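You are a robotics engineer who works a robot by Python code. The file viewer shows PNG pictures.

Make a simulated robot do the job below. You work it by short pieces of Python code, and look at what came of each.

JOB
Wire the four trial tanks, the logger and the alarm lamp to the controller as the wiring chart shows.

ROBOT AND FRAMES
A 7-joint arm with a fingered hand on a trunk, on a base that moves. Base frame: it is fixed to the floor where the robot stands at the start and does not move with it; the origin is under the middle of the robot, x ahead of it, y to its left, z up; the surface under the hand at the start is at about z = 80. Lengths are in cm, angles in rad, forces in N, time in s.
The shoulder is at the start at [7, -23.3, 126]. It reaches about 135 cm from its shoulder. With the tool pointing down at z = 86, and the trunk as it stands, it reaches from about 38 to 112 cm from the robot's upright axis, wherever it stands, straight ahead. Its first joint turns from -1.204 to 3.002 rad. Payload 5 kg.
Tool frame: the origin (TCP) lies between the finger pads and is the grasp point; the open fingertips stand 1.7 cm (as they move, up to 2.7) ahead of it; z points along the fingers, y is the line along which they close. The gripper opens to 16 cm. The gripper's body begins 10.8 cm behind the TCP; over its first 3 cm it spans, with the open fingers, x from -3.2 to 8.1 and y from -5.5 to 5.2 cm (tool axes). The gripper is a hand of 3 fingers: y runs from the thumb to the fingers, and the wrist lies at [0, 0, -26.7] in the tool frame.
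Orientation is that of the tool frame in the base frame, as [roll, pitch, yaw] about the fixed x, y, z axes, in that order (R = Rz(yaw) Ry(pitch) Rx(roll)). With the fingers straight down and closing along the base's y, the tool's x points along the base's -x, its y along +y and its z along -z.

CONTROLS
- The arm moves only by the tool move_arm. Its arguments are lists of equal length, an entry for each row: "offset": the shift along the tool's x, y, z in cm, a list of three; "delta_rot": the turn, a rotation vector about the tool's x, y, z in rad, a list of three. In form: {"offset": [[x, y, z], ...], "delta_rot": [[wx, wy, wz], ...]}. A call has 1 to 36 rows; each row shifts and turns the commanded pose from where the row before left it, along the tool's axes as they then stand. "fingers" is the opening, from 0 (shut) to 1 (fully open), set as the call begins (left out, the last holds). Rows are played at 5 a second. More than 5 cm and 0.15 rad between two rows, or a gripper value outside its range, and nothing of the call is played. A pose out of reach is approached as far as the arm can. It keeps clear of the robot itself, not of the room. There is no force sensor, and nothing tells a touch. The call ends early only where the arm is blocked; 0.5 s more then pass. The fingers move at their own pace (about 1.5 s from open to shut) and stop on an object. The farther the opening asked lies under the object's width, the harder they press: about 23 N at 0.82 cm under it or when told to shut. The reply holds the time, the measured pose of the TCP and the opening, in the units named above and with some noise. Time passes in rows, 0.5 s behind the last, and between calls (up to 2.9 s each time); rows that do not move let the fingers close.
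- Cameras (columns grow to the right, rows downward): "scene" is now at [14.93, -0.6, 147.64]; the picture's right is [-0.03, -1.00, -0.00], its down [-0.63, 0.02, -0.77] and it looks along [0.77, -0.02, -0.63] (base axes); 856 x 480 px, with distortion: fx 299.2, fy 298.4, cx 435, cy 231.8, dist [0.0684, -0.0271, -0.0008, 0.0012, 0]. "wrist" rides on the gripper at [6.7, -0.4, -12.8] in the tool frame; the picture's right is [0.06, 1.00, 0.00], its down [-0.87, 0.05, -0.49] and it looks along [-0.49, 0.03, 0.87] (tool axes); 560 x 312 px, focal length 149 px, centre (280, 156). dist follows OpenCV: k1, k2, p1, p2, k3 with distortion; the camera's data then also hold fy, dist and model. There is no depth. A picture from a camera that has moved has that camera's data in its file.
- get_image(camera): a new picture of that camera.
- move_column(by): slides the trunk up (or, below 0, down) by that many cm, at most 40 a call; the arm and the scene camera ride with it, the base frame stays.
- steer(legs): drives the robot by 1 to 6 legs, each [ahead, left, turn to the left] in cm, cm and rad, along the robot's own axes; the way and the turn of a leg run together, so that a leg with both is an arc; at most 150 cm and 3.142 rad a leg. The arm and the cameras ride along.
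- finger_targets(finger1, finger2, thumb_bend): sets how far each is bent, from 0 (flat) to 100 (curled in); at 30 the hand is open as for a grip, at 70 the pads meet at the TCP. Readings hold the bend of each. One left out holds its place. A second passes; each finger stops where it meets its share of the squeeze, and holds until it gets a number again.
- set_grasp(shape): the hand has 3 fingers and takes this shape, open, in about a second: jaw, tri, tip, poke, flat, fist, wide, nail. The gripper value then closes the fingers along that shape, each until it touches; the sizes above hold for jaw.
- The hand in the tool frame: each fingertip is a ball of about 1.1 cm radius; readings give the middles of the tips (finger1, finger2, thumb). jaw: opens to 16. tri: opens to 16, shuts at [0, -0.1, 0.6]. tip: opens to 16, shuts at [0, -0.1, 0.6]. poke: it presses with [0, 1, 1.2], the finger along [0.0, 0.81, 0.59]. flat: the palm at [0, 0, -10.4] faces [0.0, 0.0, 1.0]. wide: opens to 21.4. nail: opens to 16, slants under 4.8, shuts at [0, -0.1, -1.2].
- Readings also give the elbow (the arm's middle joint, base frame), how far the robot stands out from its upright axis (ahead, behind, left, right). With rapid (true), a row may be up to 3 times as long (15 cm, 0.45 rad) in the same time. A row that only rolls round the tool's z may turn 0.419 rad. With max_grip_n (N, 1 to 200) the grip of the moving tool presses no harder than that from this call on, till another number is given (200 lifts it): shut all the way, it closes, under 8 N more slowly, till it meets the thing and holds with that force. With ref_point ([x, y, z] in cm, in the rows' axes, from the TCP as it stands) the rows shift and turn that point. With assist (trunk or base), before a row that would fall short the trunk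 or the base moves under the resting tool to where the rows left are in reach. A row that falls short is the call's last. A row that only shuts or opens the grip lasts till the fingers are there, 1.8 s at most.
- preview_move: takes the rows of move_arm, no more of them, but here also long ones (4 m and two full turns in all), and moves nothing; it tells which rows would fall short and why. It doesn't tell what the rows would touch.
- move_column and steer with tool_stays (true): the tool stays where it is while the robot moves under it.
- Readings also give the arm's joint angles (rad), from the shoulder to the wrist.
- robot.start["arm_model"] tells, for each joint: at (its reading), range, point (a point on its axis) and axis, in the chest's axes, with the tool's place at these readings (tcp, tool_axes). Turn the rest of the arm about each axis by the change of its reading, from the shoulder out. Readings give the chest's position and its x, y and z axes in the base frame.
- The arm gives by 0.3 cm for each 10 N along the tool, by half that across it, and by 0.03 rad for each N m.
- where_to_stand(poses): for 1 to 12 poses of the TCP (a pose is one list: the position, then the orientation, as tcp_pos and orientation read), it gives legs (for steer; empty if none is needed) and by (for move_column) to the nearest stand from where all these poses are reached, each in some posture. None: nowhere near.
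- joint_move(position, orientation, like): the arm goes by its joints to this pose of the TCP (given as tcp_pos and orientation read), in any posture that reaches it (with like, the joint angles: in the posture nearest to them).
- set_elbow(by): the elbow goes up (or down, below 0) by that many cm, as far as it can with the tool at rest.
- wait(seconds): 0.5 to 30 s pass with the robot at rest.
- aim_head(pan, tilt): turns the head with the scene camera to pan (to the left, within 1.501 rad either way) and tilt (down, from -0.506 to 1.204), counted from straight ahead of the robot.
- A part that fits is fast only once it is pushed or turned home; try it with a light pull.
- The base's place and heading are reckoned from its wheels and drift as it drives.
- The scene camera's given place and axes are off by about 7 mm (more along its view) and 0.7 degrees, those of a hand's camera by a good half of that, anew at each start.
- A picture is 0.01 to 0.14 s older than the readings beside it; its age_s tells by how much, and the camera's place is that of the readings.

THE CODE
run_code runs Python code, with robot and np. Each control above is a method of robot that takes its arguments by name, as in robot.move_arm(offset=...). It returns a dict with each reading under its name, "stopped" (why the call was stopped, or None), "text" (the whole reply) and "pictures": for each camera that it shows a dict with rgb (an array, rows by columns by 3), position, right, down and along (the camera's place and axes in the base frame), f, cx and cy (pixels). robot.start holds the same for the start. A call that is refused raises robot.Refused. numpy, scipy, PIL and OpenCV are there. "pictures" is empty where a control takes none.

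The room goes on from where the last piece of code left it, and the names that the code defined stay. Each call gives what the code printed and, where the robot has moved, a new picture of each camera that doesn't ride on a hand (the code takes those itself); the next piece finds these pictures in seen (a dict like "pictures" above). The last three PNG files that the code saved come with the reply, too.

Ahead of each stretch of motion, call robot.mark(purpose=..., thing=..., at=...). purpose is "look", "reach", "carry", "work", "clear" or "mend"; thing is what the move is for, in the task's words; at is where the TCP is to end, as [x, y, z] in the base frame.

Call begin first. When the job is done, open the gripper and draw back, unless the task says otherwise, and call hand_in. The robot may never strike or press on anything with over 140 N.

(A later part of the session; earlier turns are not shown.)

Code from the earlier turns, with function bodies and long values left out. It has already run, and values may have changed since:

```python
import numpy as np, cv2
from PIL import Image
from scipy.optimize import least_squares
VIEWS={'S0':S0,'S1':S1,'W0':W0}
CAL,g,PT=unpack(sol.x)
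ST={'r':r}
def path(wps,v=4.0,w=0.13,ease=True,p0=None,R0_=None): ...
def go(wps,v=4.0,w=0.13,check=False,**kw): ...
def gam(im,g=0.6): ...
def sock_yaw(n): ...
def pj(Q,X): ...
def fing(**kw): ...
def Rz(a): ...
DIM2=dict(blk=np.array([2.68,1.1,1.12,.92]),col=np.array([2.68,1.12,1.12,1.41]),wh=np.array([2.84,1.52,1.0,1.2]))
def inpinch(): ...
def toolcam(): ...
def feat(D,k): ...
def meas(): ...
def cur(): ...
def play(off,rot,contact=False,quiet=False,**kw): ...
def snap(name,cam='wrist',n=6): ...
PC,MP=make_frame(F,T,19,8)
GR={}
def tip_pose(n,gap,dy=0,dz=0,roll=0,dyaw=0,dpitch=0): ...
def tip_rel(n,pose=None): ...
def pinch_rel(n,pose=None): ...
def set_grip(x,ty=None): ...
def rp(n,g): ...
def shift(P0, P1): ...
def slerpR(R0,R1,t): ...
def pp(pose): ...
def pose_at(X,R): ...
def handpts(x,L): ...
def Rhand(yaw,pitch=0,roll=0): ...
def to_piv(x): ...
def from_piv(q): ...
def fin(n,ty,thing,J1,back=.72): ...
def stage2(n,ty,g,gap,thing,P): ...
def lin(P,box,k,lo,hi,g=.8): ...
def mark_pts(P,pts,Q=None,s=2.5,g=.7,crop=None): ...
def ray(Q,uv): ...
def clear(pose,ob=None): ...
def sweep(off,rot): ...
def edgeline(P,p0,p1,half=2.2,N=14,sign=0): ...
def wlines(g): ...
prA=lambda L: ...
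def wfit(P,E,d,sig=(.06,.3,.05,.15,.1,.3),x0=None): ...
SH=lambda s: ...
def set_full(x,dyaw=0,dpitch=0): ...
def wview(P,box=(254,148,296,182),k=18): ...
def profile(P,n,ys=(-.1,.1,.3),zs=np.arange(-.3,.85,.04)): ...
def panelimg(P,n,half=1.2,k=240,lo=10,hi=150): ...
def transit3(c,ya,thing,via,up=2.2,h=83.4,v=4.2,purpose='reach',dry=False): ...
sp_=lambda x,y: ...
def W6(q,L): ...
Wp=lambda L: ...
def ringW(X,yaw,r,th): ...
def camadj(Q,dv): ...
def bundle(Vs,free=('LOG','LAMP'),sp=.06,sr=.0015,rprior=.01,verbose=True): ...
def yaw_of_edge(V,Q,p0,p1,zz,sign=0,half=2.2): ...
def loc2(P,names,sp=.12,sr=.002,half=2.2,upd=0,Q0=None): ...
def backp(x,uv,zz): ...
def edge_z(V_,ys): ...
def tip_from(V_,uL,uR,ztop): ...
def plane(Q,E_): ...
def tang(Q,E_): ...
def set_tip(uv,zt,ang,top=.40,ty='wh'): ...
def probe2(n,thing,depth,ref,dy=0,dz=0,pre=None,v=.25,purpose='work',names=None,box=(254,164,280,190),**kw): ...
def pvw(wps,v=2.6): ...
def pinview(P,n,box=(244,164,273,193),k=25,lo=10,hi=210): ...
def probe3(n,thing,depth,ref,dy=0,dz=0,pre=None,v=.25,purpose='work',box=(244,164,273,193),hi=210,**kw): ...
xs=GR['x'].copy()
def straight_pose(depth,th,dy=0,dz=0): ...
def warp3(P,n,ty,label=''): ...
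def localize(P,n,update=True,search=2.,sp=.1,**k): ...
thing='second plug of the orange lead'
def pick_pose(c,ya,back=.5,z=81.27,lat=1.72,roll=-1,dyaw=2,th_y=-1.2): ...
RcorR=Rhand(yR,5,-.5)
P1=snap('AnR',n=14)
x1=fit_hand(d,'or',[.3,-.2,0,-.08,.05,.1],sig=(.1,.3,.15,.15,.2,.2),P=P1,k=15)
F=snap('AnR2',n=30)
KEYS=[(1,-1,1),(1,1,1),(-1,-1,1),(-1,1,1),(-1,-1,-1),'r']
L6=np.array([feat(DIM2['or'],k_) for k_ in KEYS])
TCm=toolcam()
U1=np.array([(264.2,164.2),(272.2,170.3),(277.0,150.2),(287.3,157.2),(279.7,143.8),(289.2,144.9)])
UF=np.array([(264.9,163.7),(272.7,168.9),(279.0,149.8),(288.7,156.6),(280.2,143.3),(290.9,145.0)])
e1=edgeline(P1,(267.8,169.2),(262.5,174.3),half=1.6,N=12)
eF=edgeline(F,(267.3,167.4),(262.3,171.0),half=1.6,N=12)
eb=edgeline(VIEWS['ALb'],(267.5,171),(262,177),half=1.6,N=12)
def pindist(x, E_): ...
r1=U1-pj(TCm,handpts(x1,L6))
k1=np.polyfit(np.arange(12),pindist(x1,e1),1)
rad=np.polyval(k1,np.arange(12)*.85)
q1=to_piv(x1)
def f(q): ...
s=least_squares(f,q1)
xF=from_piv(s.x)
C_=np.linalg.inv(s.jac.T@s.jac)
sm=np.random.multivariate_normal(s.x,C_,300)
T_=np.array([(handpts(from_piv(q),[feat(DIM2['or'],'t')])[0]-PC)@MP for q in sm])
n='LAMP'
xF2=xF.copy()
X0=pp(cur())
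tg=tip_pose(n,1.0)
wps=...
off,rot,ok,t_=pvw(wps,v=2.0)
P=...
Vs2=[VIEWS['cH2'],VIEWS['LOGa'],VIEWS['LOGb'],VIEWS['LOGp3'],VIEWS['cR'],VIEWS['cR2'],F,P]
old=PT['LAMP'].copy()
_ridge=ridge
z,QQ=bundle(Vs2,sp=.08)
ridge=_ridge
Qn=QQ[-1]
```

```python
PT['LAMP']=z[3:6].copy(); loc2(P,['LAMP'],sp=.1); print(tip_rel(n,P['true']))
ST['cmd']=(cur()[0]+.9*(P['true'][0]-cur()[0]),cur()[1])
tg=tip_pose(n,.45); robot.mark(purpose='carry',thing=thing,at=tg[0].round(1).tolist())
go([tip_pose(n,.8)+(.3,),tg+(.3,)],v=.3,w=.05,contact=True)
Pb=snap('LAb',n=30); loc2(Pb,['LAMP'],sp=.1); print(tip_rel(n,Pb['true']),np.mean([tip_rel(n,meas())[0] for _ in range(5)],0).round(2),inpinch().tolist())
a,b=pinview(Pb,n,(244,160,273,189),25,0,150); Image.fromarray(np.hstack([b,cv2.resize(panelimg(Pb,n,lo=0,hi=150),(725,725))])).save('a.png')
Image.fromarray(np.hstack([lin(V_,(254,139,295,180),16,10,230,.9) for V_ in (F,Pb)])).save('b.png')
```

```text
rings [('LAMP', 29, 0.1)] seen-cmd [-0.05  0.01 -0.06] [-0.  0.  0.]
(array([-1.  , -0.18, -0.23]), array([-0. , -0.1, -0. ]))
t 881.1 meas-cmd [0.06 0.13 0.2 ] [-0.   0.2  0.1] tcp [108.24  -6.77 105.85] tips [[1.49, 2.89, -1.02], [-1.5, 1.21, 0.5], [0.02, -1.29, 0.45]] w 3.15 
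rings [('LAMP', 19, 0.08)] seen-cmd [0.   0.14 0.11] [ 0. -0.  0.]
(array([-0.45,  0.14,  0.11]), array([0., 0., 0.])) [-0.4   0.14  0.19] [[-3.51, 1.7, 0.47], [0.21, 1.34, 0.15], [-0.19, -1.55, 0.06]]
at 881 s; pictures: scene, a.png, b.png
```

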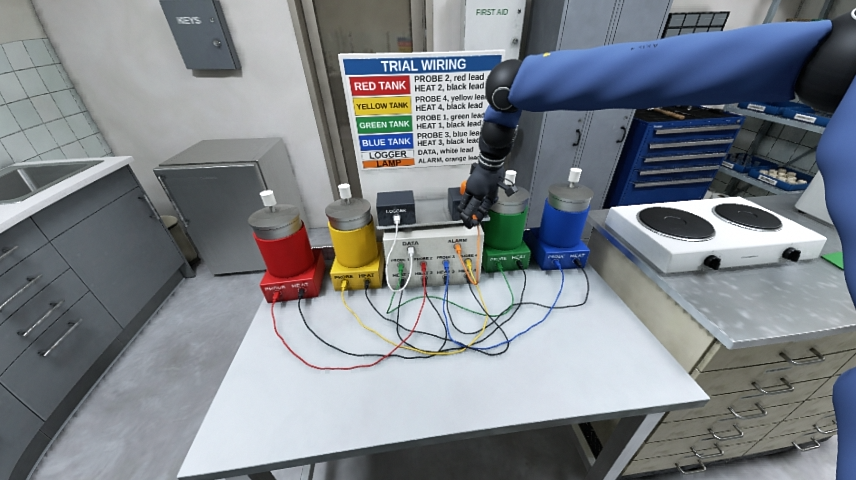

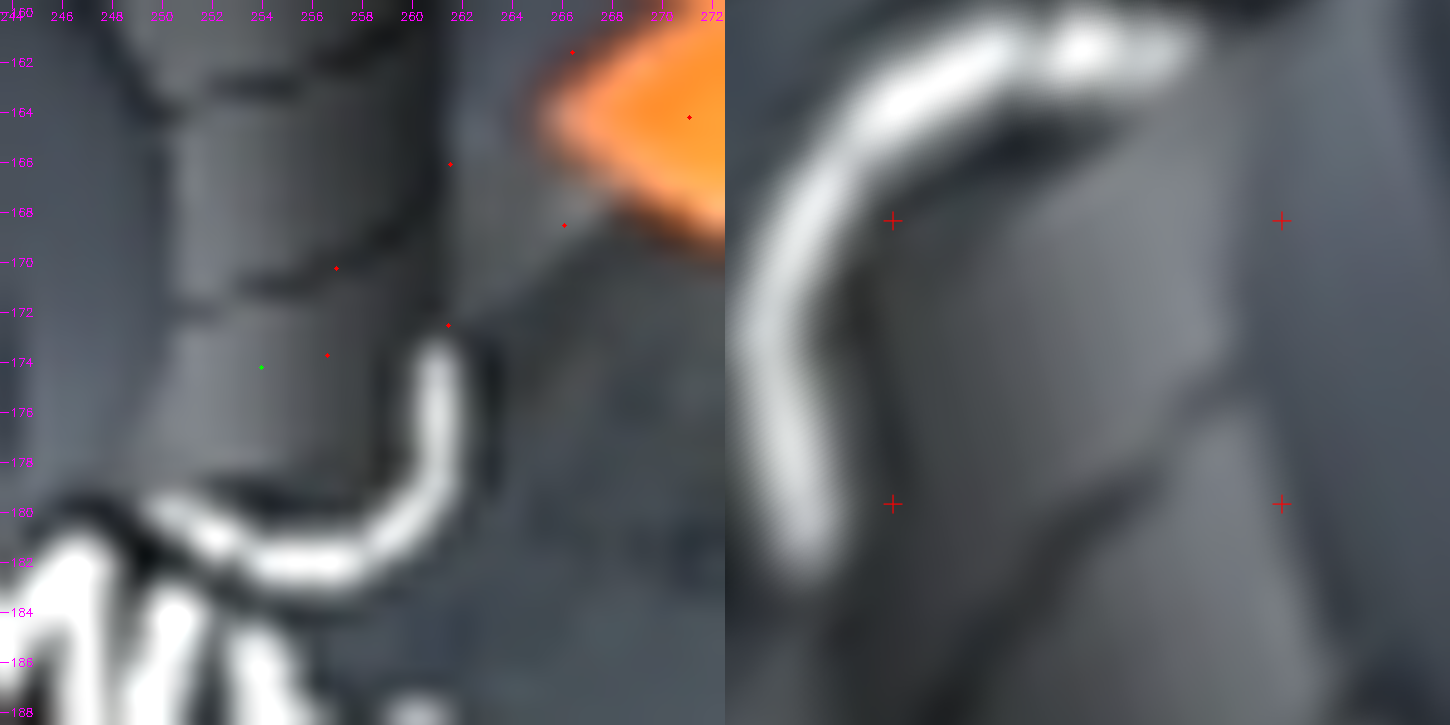

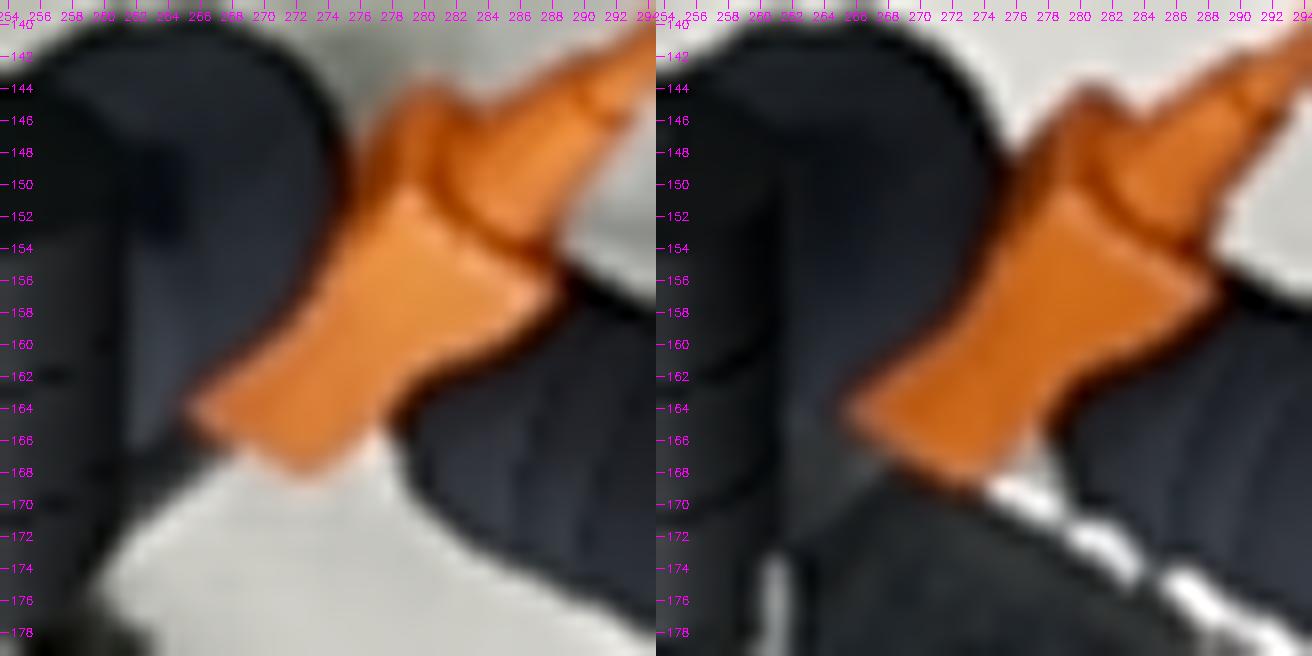

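```python
ST['cmd']=(cur()[0]+.9*(Pb['true'][0]-cur()[0])+[0,0,.02],cur()[1])
tg=tip_pose(n,.27,dy=.02); robot.mark(purpose='carry',thing=thing,at=tg[0].round(1).tolist())
go([tg+(.15,)],contact=True)
Pb=snap('LAb',n=30); loc2(Pb,['LAMP'],sp=.1); print(tip_rel(n,Pb['true']),np.mean([tip_rel(n,meas())[0] for _ in range(5)],0).round(2),inpinch().tolist())
a,b=pinview(Pb,n,(244,160,273,189),25,0,150); Image.fromarray(np.hstack([b,cv2.resize(panelimg(Pb,n,lo=0,hi=150),(725,725))])).save('a.png')
```

```text
t 881.9 meas-cmd [ 0.09 -0.09  0.04] [-0.   0.1  0. ] tcp [108.42  -6.75 105.85] tips [[1.49, 2.89, -1.02], [-1.5, 1.21, 0.5], [0.02, -1.29, 0.45]] w 3.15 
rings [('LAMP', 22, 0.06)] seen-cmd [ 0.01 -0.07  0.  ] [-0.  0. -0.]
(array([-0.26, -0.06,  0.  ]), array([-0., -0., -0.])) [-0.18 -0.07  0.04] [[-3.51, 1.7, 0.47], [0.21, 1.34, 0.15], [-0.19, -1.55, 0.06]]
at 882 s; pictures: scene, a.png
```

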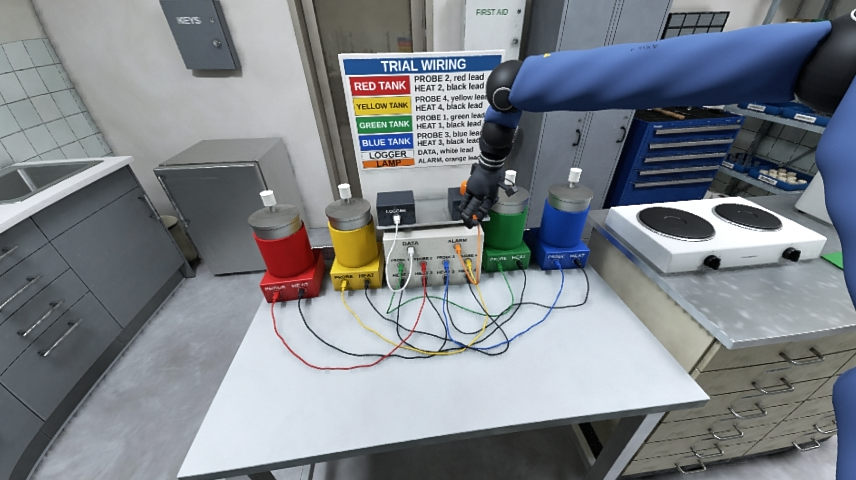

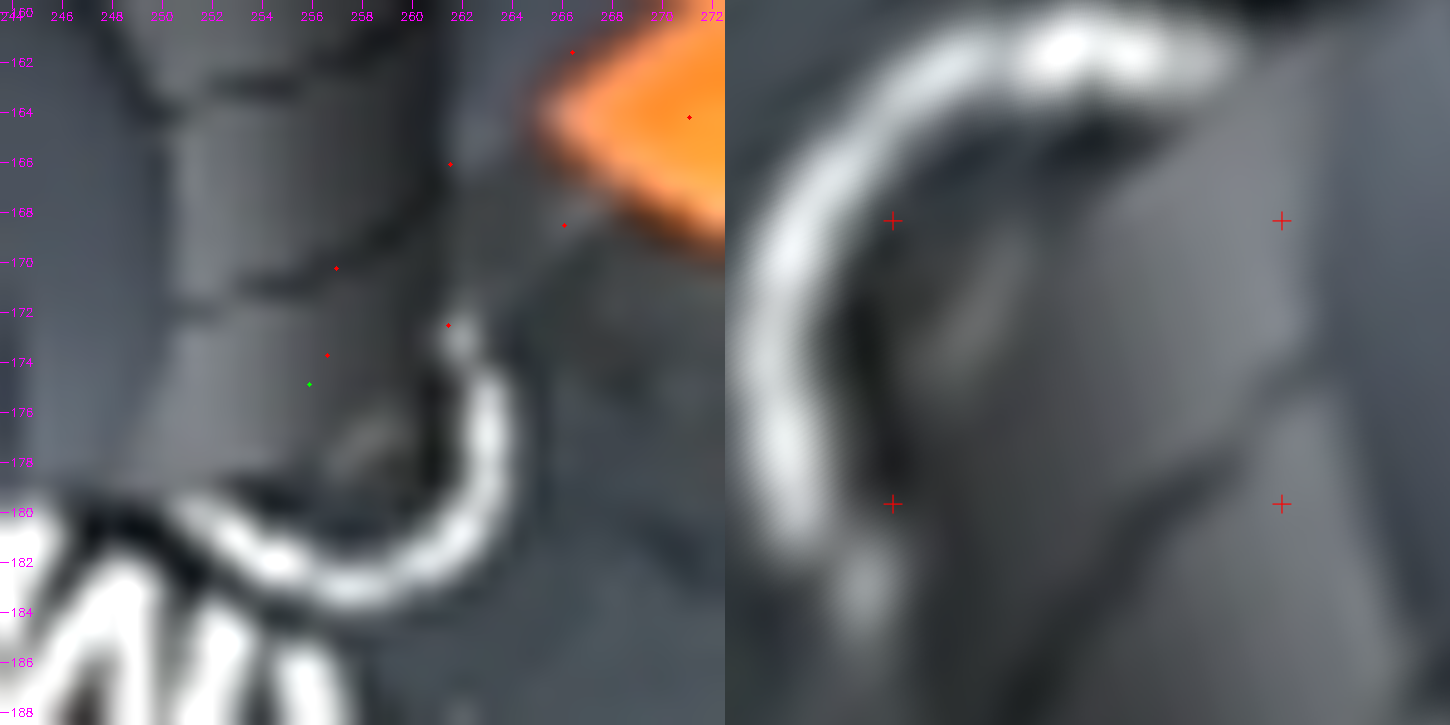

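```python
ST['cmd']=(cur()[0]+.5*(Pb['true'][0]-cur()[0]),cur()[1])
def loc2n(P,names,**k): return loc2(P,names,**k)
robot.mark(purpose='work',thing=thing,at=tip_pose(n,-.45)[0].round(1).tolist())
go([tip_pose(n,-.45,dy=.02,dz=-.01)+(.22,)],contact=True)
Pc=snap('LAc',n=24); loc2(Pc,['LAMP'],sp=.15); print(tip_rel(n)[0],tip_rel(n,Pc['true']),np.mean([tip_rel(n,meas())[0] for _ in range(5)],0).round(2),inpinch().tolist()); shift(Pb,Pc)
a,b=pinview(Pc,n,(244,160,273,189),25,0,150); Image.fromarray(np.hstack([b,cv2.resize(panelimg(Pc,n,lo=0,hi=150),(725,725))])).save('a.png')
Image.fromarray(np.hstack([lin(V_,(254,139,295,184),16,10,230,.8) for V_ in (Pb,Pc)])).save('b.png')
```

```text
t 883.1 meas-cmd [-0.02 -0.05  0.13] [-0.1  0.1 -0.1] tcp [109.14  -6.75 105.84] tips [[1.49, 2.89, -1.02], [-1.5, 1.21, 0.5], [0.02, -1.29, 0.45]] w 3.16 
rings [('LAMP', 19, 0.08)] seen-cmd [0.06 0.02 0.08] [-0. -0. -0.]
[ 0.45  0.02 -0.01] (array([0.51, 0.04, 0.07]), array([-0.,  0., -0.])) [ 0.45 -0.04  0.13] [[-3.51, 1.7, 0.47], [0.21, 1.34, 0.15], [-0.19, -1.55, 0.06]]
plug shift px [0.625 0.   ] match 0.99
at 884 s; pictures: scene, a.png, b.png
```

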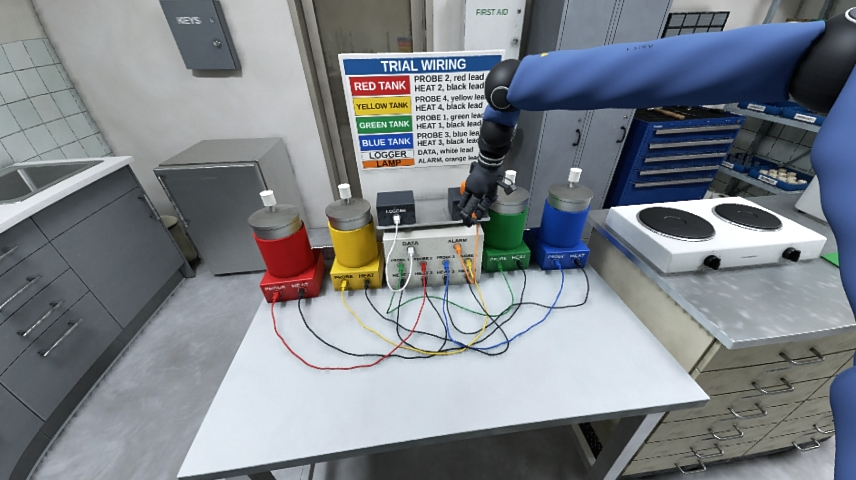

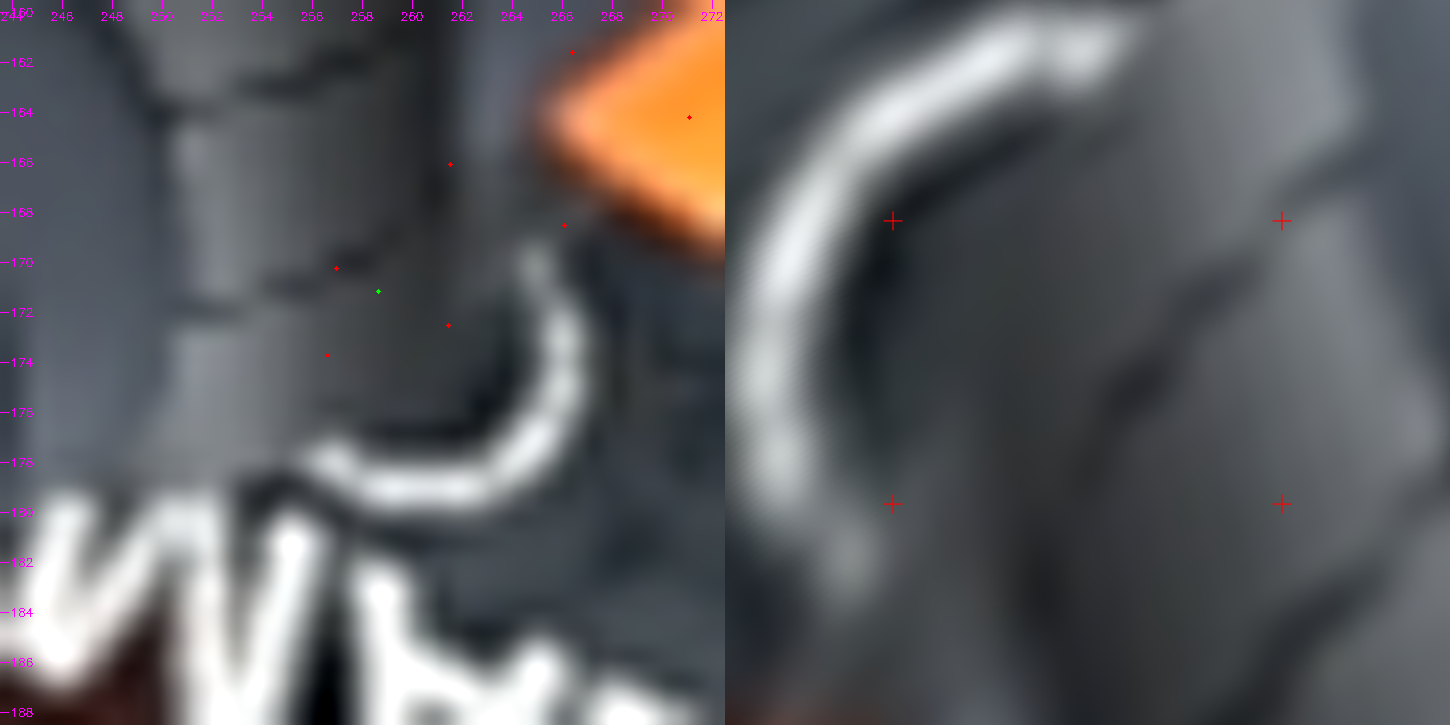

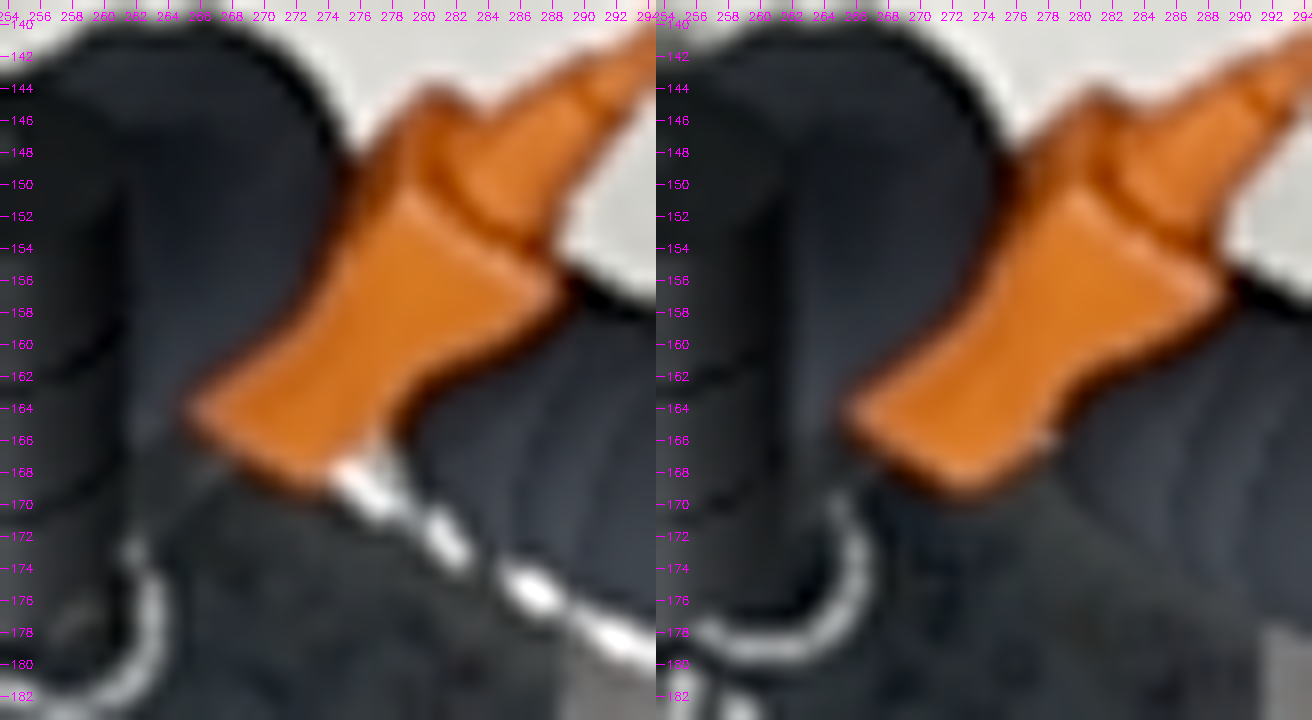

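```python
ST['cmd']=(cur()[0]+.6*(Pc['true'][0]-cur()[0]),cur()[1])
M=Rz(np.degrees(sock_yaw(n))); xs=GR['x'].copy()
seq=[(.9,1),(1.4,6),(1.95,10)]
for d_,th in seq: print(d_,th,pinch_rel(n,straight_pose(d_,th)),clear(straight_pose(d_,th)))
wps=[straight_pose(d_,th,dy=0,dz=-.02) for d_,th in seq]; off,rot=path(wps,v=.25,w=.06); pv_=robot.preview_move(offset=off,delta_rot=rot)['text']; print(len(off),pv_[:60])
if 'every row' in pv_:
    robot.mark(purpose='work',thing=thing,at=wps[-1][0].round(1).tolist()); play(off,rot,contact=True)
    Pd=snap('LAd',n=20); loc2(Pd,['LAMP'],sp=.15); print(pinch_rel(n),pinch_rel(n,Pd['true']),inpinch().tolist())
    Image.fromarray(np.hstack([lin(Pd,(248,140,293,185),14,10,230,.8),warp3(Pd,n,'or')])).save('b.png')
```

```text
0.9 1 [-3.34  0.16  0.19] {'lamp': (np.float64(1.09), 'th1')}
1.4 6 [-2.86  0.16  0.18] {'lamp': (np.float64(1.01), 'th1')}
1.95 10 [-2.32  0.16  0.18] {'lamp': (np.float64(0.79), 'th1')}
7 every row is in reach
fingertips at the last pose, as now be
t 886.2 meas-cmd [-0.32 -0.02  0.07] [-0.1  0.5  0.3] tcp [110.55  -6.77 105.7 ] tips [[1.43, 2.83, -1.14], [-1.54, 1.09, 0.41], [0.04, -1.35, 0.5]] w 3.33 
rings [('LAMP', 15, 0.06)] seen-cmd [-0.12  0.15 -0.19] [ 0. -0.  0.]
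[-2.32  0.16  0.16] [-2.44  0.3  -0.03] [[-3.47, 1.67, 0.6], [0.26, 1.25, 0.26], [-0.17, -1.62, 0.01]]
at 890 s; pictures: scene, b.png
```

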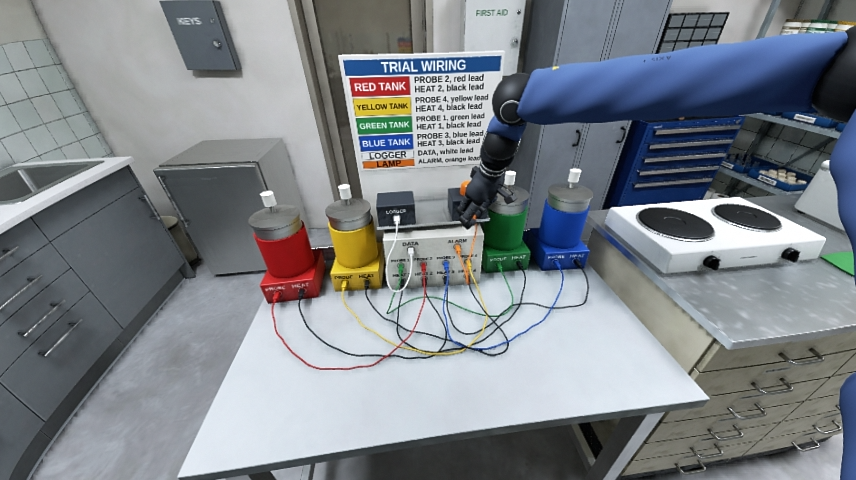

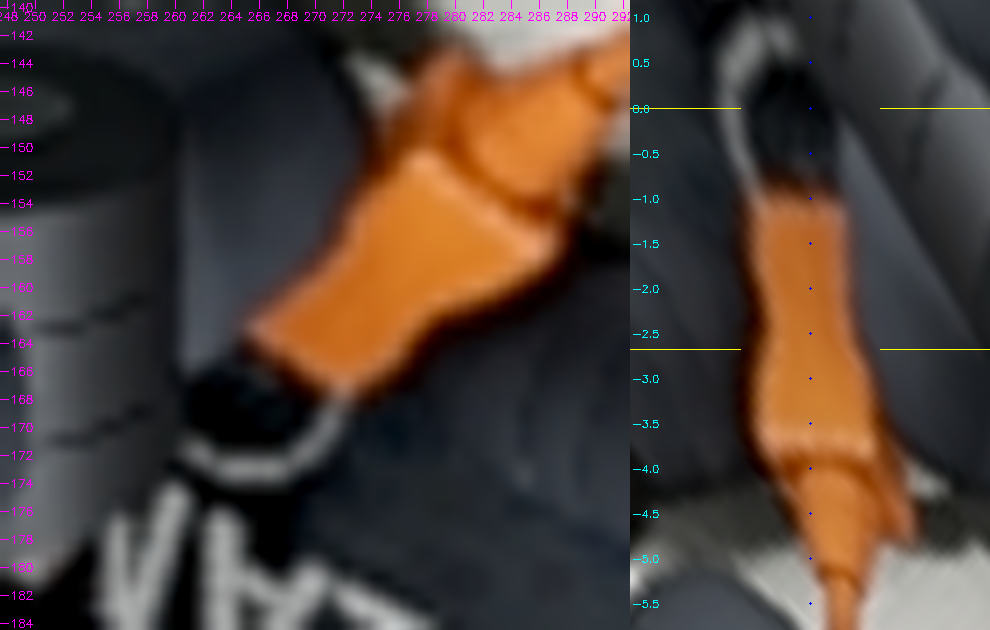

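```python
gap=1.0
robot.mark(purpose='reach',thing='strain relief of '+thing,at=rp(n,[-2.68-1.15-gap,0,0])[0].round(1).tolist())
fing(finger2=65,thumb_bend=68.5)
Pe=snap('LAe',n=20); loc2(Pe,['LAMP'],sp=.15); print(pinch_rel(n),pinch_rel(n,Pe['true']),np.mean([pinch_rel(n,meas()) for _ in range(5)],0).round(2),inpinch().tolist())
Image.fromarray(np.hstack([warp3(Pd,n,'or','held'),warp3(Pe,n,'or','open'),lin(Pe,(248,140,293,185),14,10,230,.8)])).save('a.png')
print(clear(rp(n,[-3.15,0,0])))
```

```text
t 891.7 bend [65.0, 65.0, 68.0] tips [[1.47, 2.93, -1.13], [-1.5, 2.03, 0.6], [0.0, -1.61, 0.52]] d 3.94 
rings [('LAMP', 20, 0.07)] seen-cmd [-0.01  0.03  0.02] [0. 0. 0.]
[-2.32  0.16  0.16] [-2.34  0.18  0.18] [-2.29  0.12  0.29] [[-3.54, 1.75, 0.57], [-0.06, 2.1, -0.05], [-0.03, -1.84, 0.04]]
{'lamp': (np.float64(1.43), 'th1')}
at 892 s; pictures: scene, a.png
```

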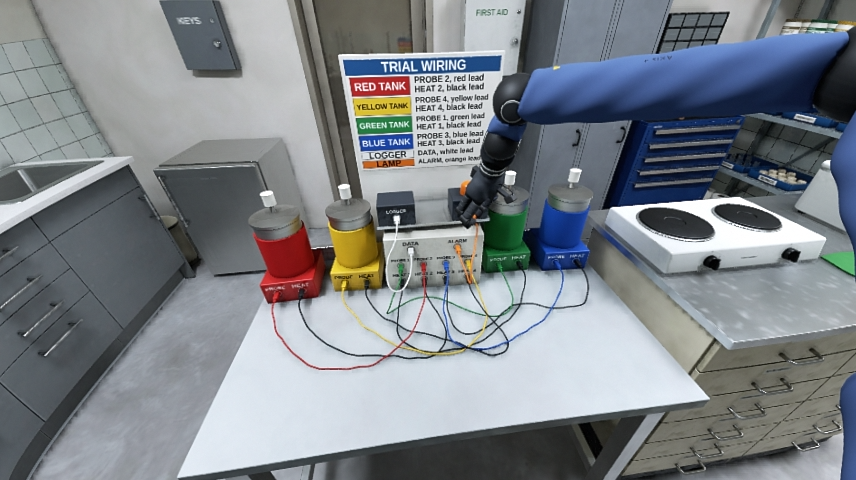

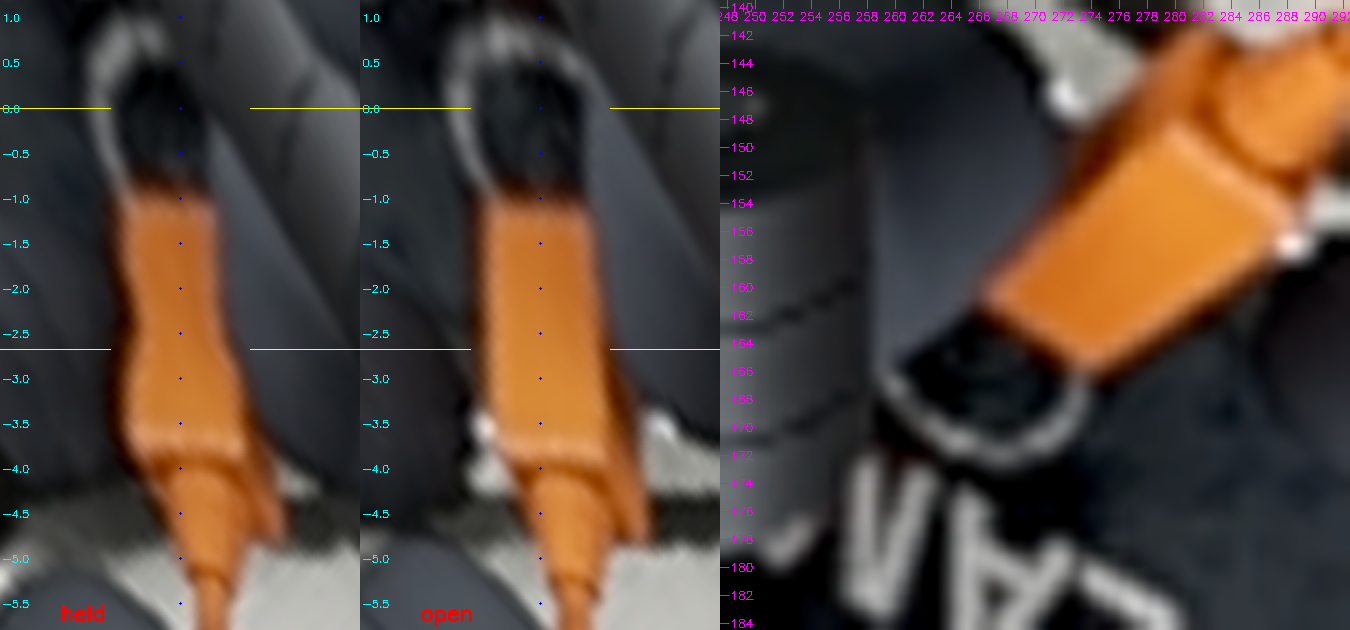

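```python
def localize(P,n,update=True,search=2.,sp=.1,**k): return loc2(P,[n],sp=max(sp,.15),half=2.4,upd=.6 if update else 0)
J1=stage2(n,'or',[-(2.68+1.15+1.12),-.08,-.08],1.12,thing,Pe)
print('meas',np.mean([pinch_rel(n,meas()) for _ in range(5)],0).round(2))
Image.fromarray(np.hstack([warp3(J1,n,'or','pressed'),cv2.resize(lin(J1,(240,140,292,192),12,10,230,.8),(630,630))])).save('a.png')
```

```text
t 893.2 meas-cmd [ 0.06 -0.11  0.04] [ 0.3 -0.2  0.1] tcp [107.93  -6.81 105.36] tips [[1.47, 2.93, -1.13], [-1.52, 1.97, 0.67], [0.0, -1.61, 0.52]] w 3.52 
rings [('LAMP', 21, 0.09)] seen-cmd [-0.03  0.01  0.01] [0. 0. 0.]
[-4.97  0.06 -0.28] [[-3.54, 1.75, 0.57], [0.0, 2.05, -0.1], [-0.03, -1.84, 0.04]]
t 894.5 bend [66.0, 71.0, 70.0] tips [[1.47, 2.93, -1.13], [-1.49, 0.77, 0.49], [0.07, -1.13, 0.51]] d 2.46 
rings [('LAMP', 20, 0.07)] seen-cmd [-0.03  0.07 -0.01] [-0. -0.  0.]
t 896.5 meas-cmd [-0.33  0.07 -0.06] [0.2 0.  0.5] tcp [109.75  -6.78 105.49] tips [[1.47, 2.93, -1.13], [-1.45, 0.96, 0.39], [-0.05, -0.96, 0.3]] w 2.85 
rings [('LAMP', 11, 0.08)] seen-cmd [-0.34  0.15 -0.16] [-0.  0.  0.]
[[-3.54, 1.75, 0.57], [0.23, 1.09, 0.27], [-0.3, -1.22, 0.18]] [-3.13  0.09 -0.15] [-3.47  0.24 -0.31]
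meas [-3.47  0.17 -0.2 ]
at 896 s; pictures: scene, b.png, a.png
```

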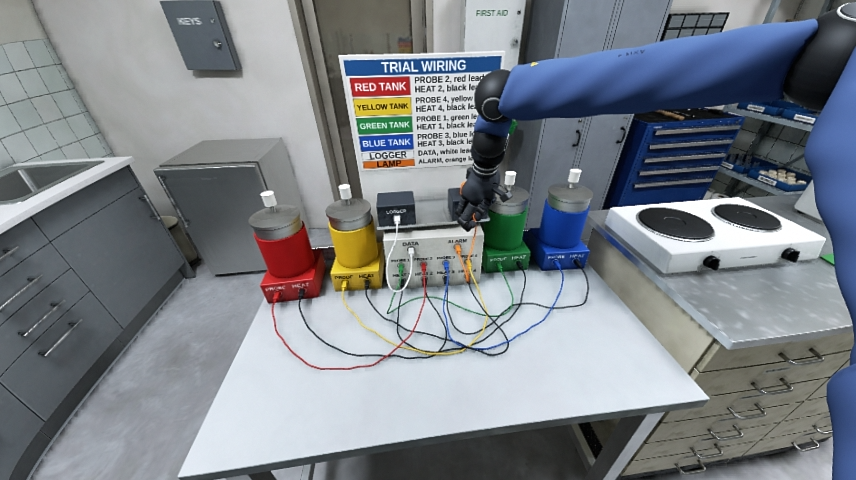

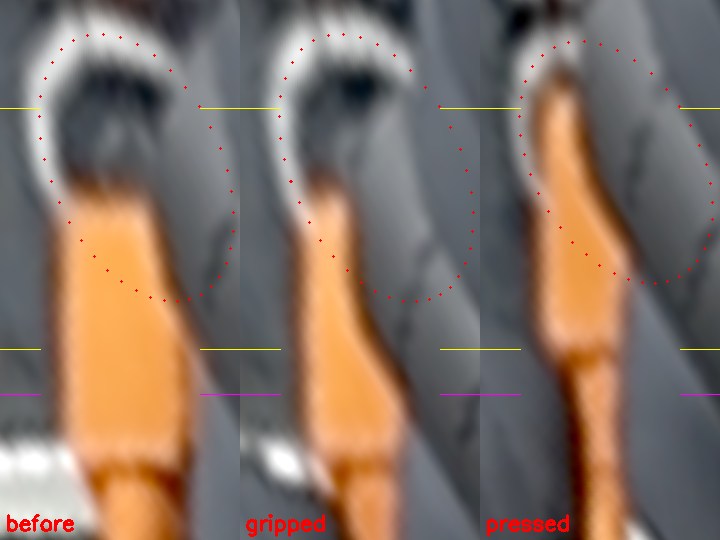

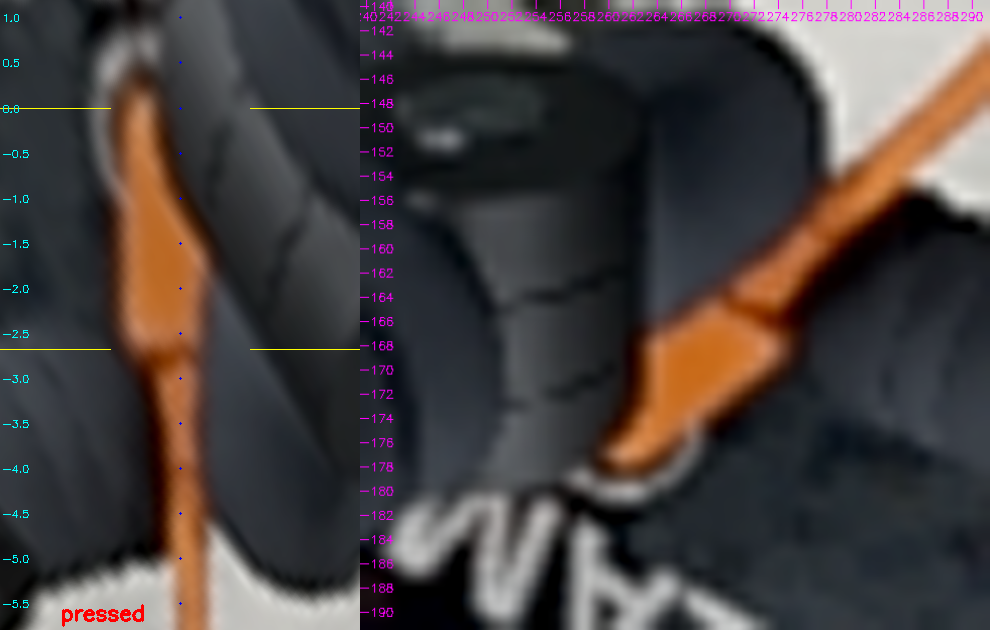

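```python
J3=fin(n,'or',thing,J1,back=.7)
Image.fromarray(np.hstack([warp3(VIEWS['LAMPp2'],n,'or','pull'),warp3(J3,n,'or','open'),warp3(VIEWS['ALARMp3'],'ALARM','or','ALARM')])).save('b.png')
```

```text
t 897.5 meas-cmd [0.11 0.18 0.02] [ 0.3 -0.2  0.3] tcp [109.05  -6.78 105.49] tips [[1.47, 2.93, -1.13], [-1.53, 0.63, 0.45], [-0.05, -1.17, 0.46]] w 3.13 
rings [('LAMP', 12, 0.06)] seen-cmd [-0.04  0.21 -0.01] [-0.  0.  0.]
t 898.4 bend [66.0, 65.0, 69.0] tips [[1.47, 2.93, -1.13], [-1.45, 2.14, 0.63], [-0.02, -1.39, 0.47]] d 3.81 
rings [('LAMP', 14, 0.08)] seen-cmd [-0.06  0.08 -0.03] [-0.  0.  0.]
at 898 s; pictures: scene, s.png, b.png
```

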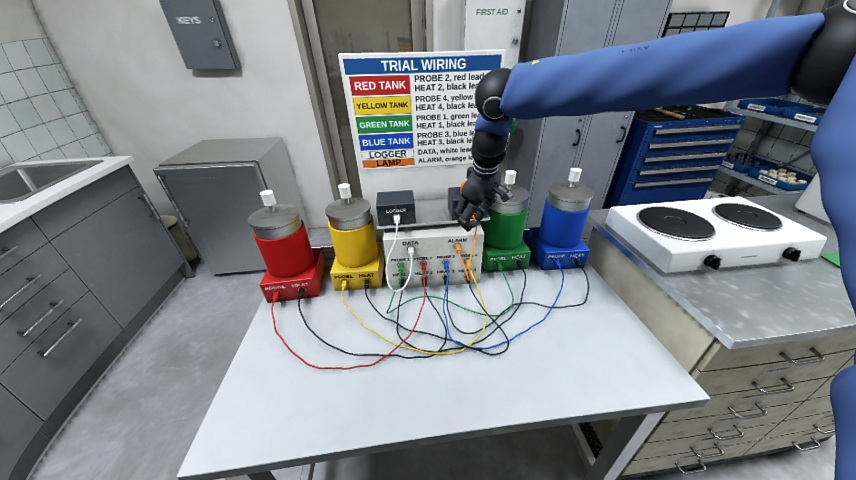

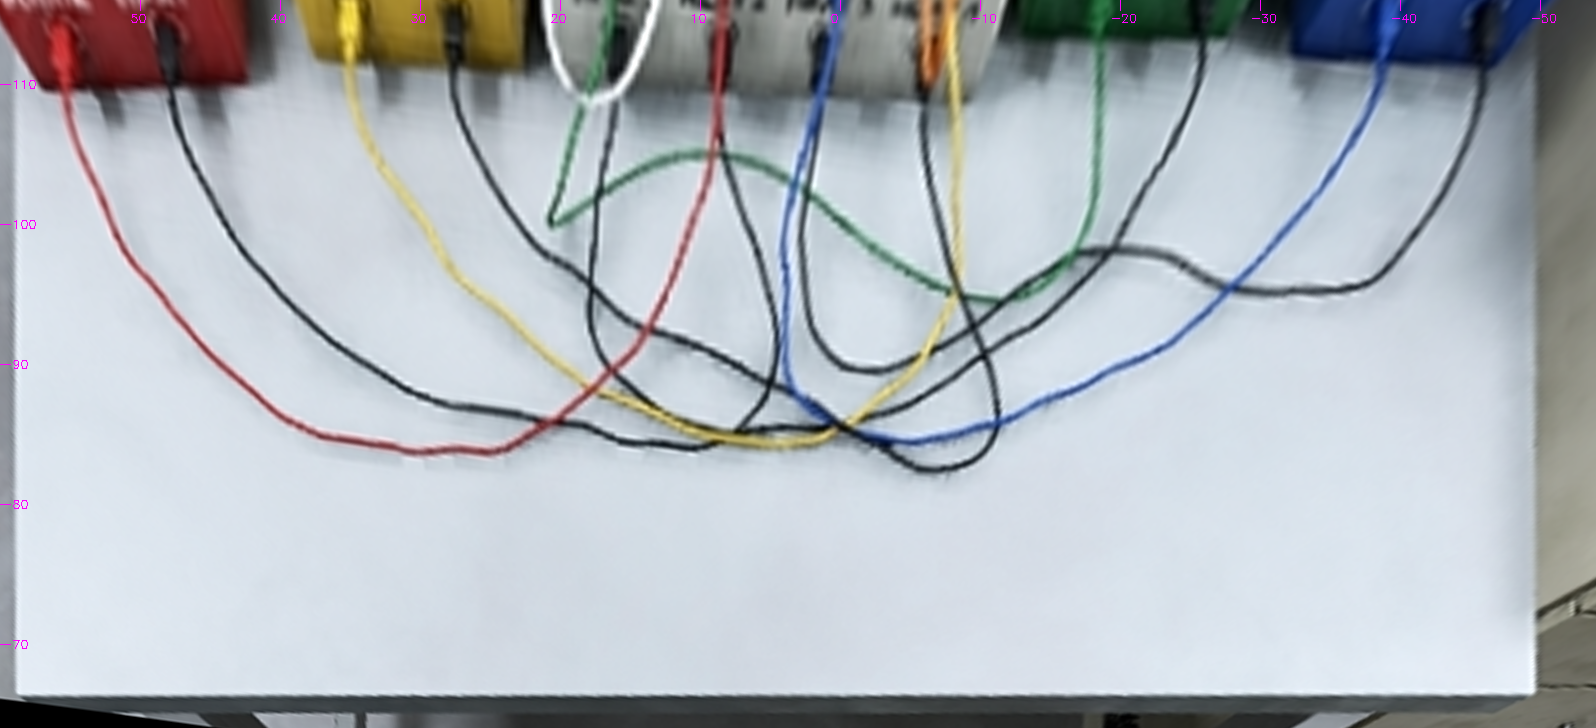

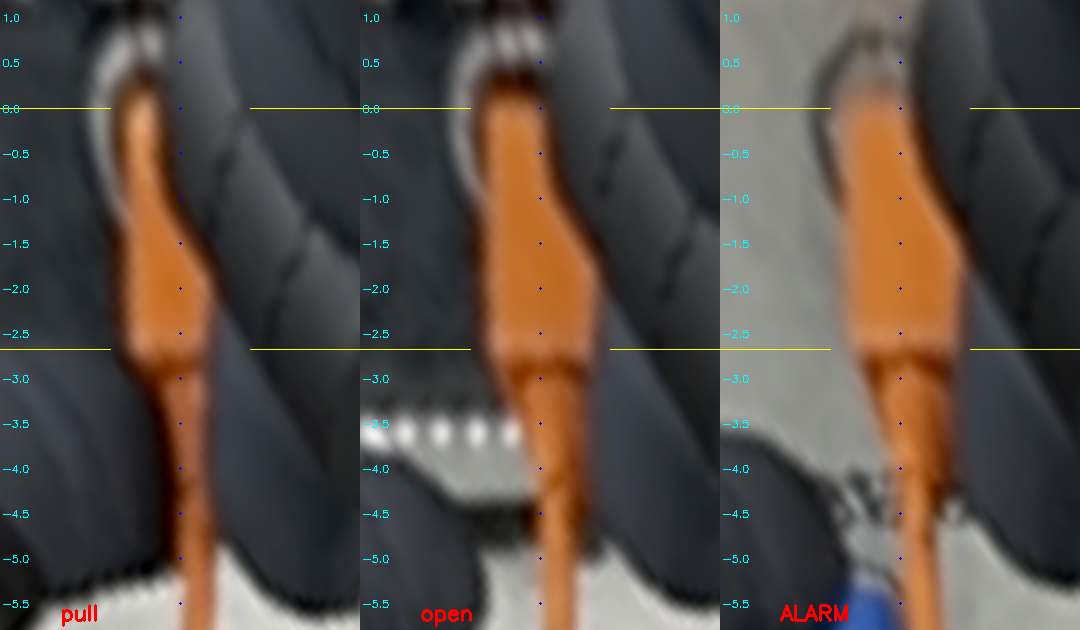

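```python
J3=snap('LAMPp3',n=30); loc2(J3,['LAMP'],sp=.15)
def pan(V,Q,n,ys=(3.6,-2.2),zs=(3.3,.2),k=40):
    M=Rz(np.degrees(sock_yaw(n))); gz,gy=np.meshgrid(np.arange(zs[0],zs[1],-1/k),np.arange(ys[0],ys[1],-1/k),indexing='ij')
    uv=pj(Q,PT[n]+np.stack([0*gy,gy,gz],-1).reshape(-1,3)@M.T).reshape(*gy.shape,2).astype(np.float32); return cv2.remap(V['rgb'].astype(np.float32).mean(2),uv[...,0],uv[...,1],cv2.INTER_CUBIC)
def reg(V,n,ref):
    t=pan(ref,ref['Q'],n,ys=(2.2,.1),zs=(2.95,1.3)); im=pan(V,V['Q'],n,ys=(2.7,-.4),zs=(3.45,.8)); r=cv2.matchTemplate(im,t,cv2.TM_CCOEFF_NORMED); j=np.unravel_index(r.argmax(),r.shape)
    dy,dz=-(j[1]-20)/40,-(j[0]-20)/40; M=Rz(np.degrees(sock_yaw(n))); V2=dict(V); V2['Q']=camadj(V['Q'],np.r_[-M@np.array([0,dy,dz]),0,0,0]); print(n,'lettering offset',dy,dz,'match %.2f'%r.max()); return V2
ims=[]
for s_,ref,ks in (('LAMP',VIEWS['LAa'],['LAMPp1','LAMPp2','LAMPp3']),('ALARM',VIEWS['ALa'],['ALARMp1','ALARMp3'])):
    for k_ in ks:
        V2=reg(VIEWS[k_],s_,ref); a=warp3(V2,s_,'or',k_)[:,60:300]; ims.append(a)
        col=a[300:420,105:135].astype(float).mean((1,2)); print('   rear line at %.2f'%(1.2-(300+np.argmin(col))/90))
Image.fromarray(np.hstack(ims)).save('b.png')
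Image.fromarray(np.clip(np.vstack([pan(V,V['Q'],'LAMP',k=60) for V in (VIEWS['LAa'],VIEWS['LAMPp1'],J3)]),0,255).astype(np.uint8)).save('a.png')
```

```text
rings [('LAMP', 14, 0.07)] seen-cmd [-0.03  0.03 -0.01] [-0.  0.  0.]
LAMP lettering offset -0.025 0.0 match 0.98
   rear line at -2.76
LAMP lettering offset 0.0 0.0 match 0.99
   rear line at -2.88
LAMP lettering offset -0.025 0.0 match 0.98
   rear line at -2.89
ALARM lettering offset -0.025 -0.025 match 0.92
   rear line at -2.70
ALARM lettering offset -0.025 0.0 match 0.92
   rear line at -2.80
at 898 s; pictures: b.png, a.png
```

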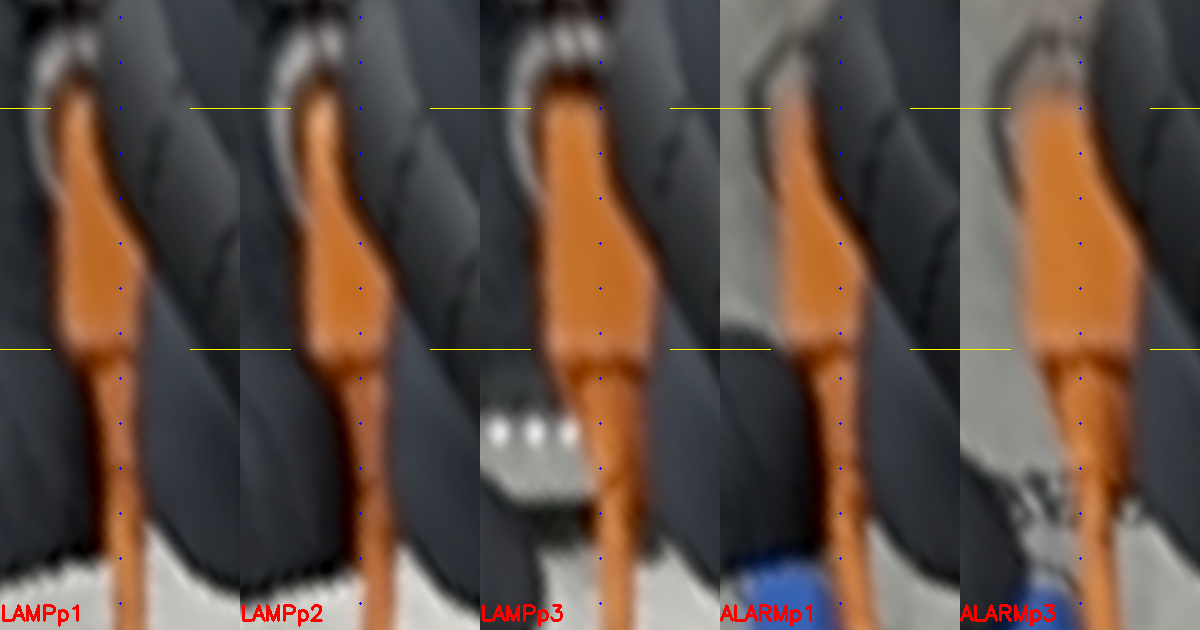

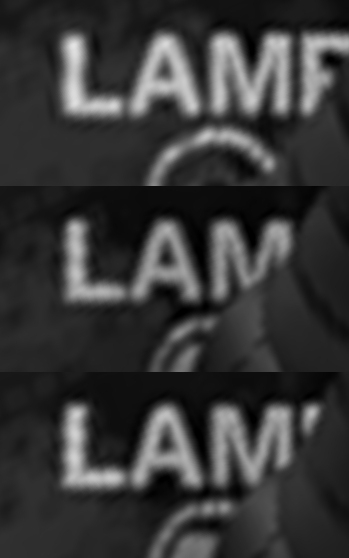

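```python
p,R=cur(); X0=pp((p,R))
w1=[pose_at(X0+[-.15,0,2.3],R)+(1.6,),pose_at([103,-7,111],Rhand(4,0,-2))]
w2=[pose_at([96,-14,112],Rhand(-5)),pose_at([88,-30,106],Rhand(-20))]
o1,r1=path(w1,v=3.6); print(sweep(o1,r1)); print(pvw(w1+w2,v=4.2)[3])
robot.mark(purpose='clear',thing='the wired controller, logger and lamp',at=w2[-1][0].round(1).tolist())
play(o1,r1); Z1=snap('Z1',n=10)
o2,r2,ok,t_=pvw(w2,v=4.2); print(t_)
if ok: play(o2,r2,fingers=1.0)
Z2=snap('Z2',n=10); S=snap('S',cam='scene',n=16)
Image.fromarray(cv2.resize(gam(Z1['rgb'],.85),None,fx=2.6,fy=2.6,interpolation=cv2.INTER_CUBIC)).save('a.png')
Image.fromarray(cv2.resize(S['rgb'][40:385,245:605],None,fx=3.6,fy=3.6,interpolation=cv2.INTER_CUBIC)).save('b.png'); print(ST['r']['text'])
```

```text
[(2.3, -0.1), (9.0, -0.0), (9.0, 1.2), (9.0, 4.5), (9.0, 6.7)]
every row is in reach
fingertips at the last pose, as now bent (base frame): [[85.4, -27.2, 106.6], [88.8, -28
t 900.4 meas-cmd [-0.02 -0.12 -0.08] [-0.1 -0.2 -0.1] tcp [102.21  -7.48 111.28] tips [[1.47, 2.93, -1.13], [-1.5, 2.05, 0.72], [-0.02, -1.39, 0.47]] w 3.29 
every row is in reach
fingertips at the last pose, as now bent (base frame): [[85.4, -27.2, 106.6], [88.8, -28
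t 902.6 meas-cmd [ 0.01 -0.06  0.24] [-0.1 -0.1  0. ] tcp [ 87.13 -30.11 106.53] tips [[1.53, 9.04, 0.57], [-1.54, 9.01, 0.69], [0.03, -9.17, 0.53]] w 15.94 
clock: 902.6
tcp_pos: [87.19, -30.11, 106.5]
orientation: [-3.005, 0.307, -3.063]
grip_width: 15.94
shape: nail
bend: [30.0, 30.0, 30.0]
fingertips: [[1.53, 9.04, 0.57], [-1.54, 9.01, 0.69], [0.03, -9.17, 0.53]]
joint angles: [2.4, 1.148, -2.213, 2.231, -1.414, -0.009, 0.944]
elbow: [48.44, -58.08, 143.36]
joints allow a turn about the tool's z of: [2.094, -3.84]
trunk travel left (down, up): [-65.0, 29.0]
robot x, y, heading: [22.12, 14.81, 0.006]
stands out: [67.6, 28.0, 28.0, 83.5]
chest position: [22.53, 14.32, 125.7]
chest axes: [[1.0, 0.0034, -0.0031], [-0.0034, 1.0, 0.005], [0.0031, -0.005, 1.0]]
head pan, tilt: [-0.129, 0.559]
at 903 s; pictures: scene, a.png, b.png
```

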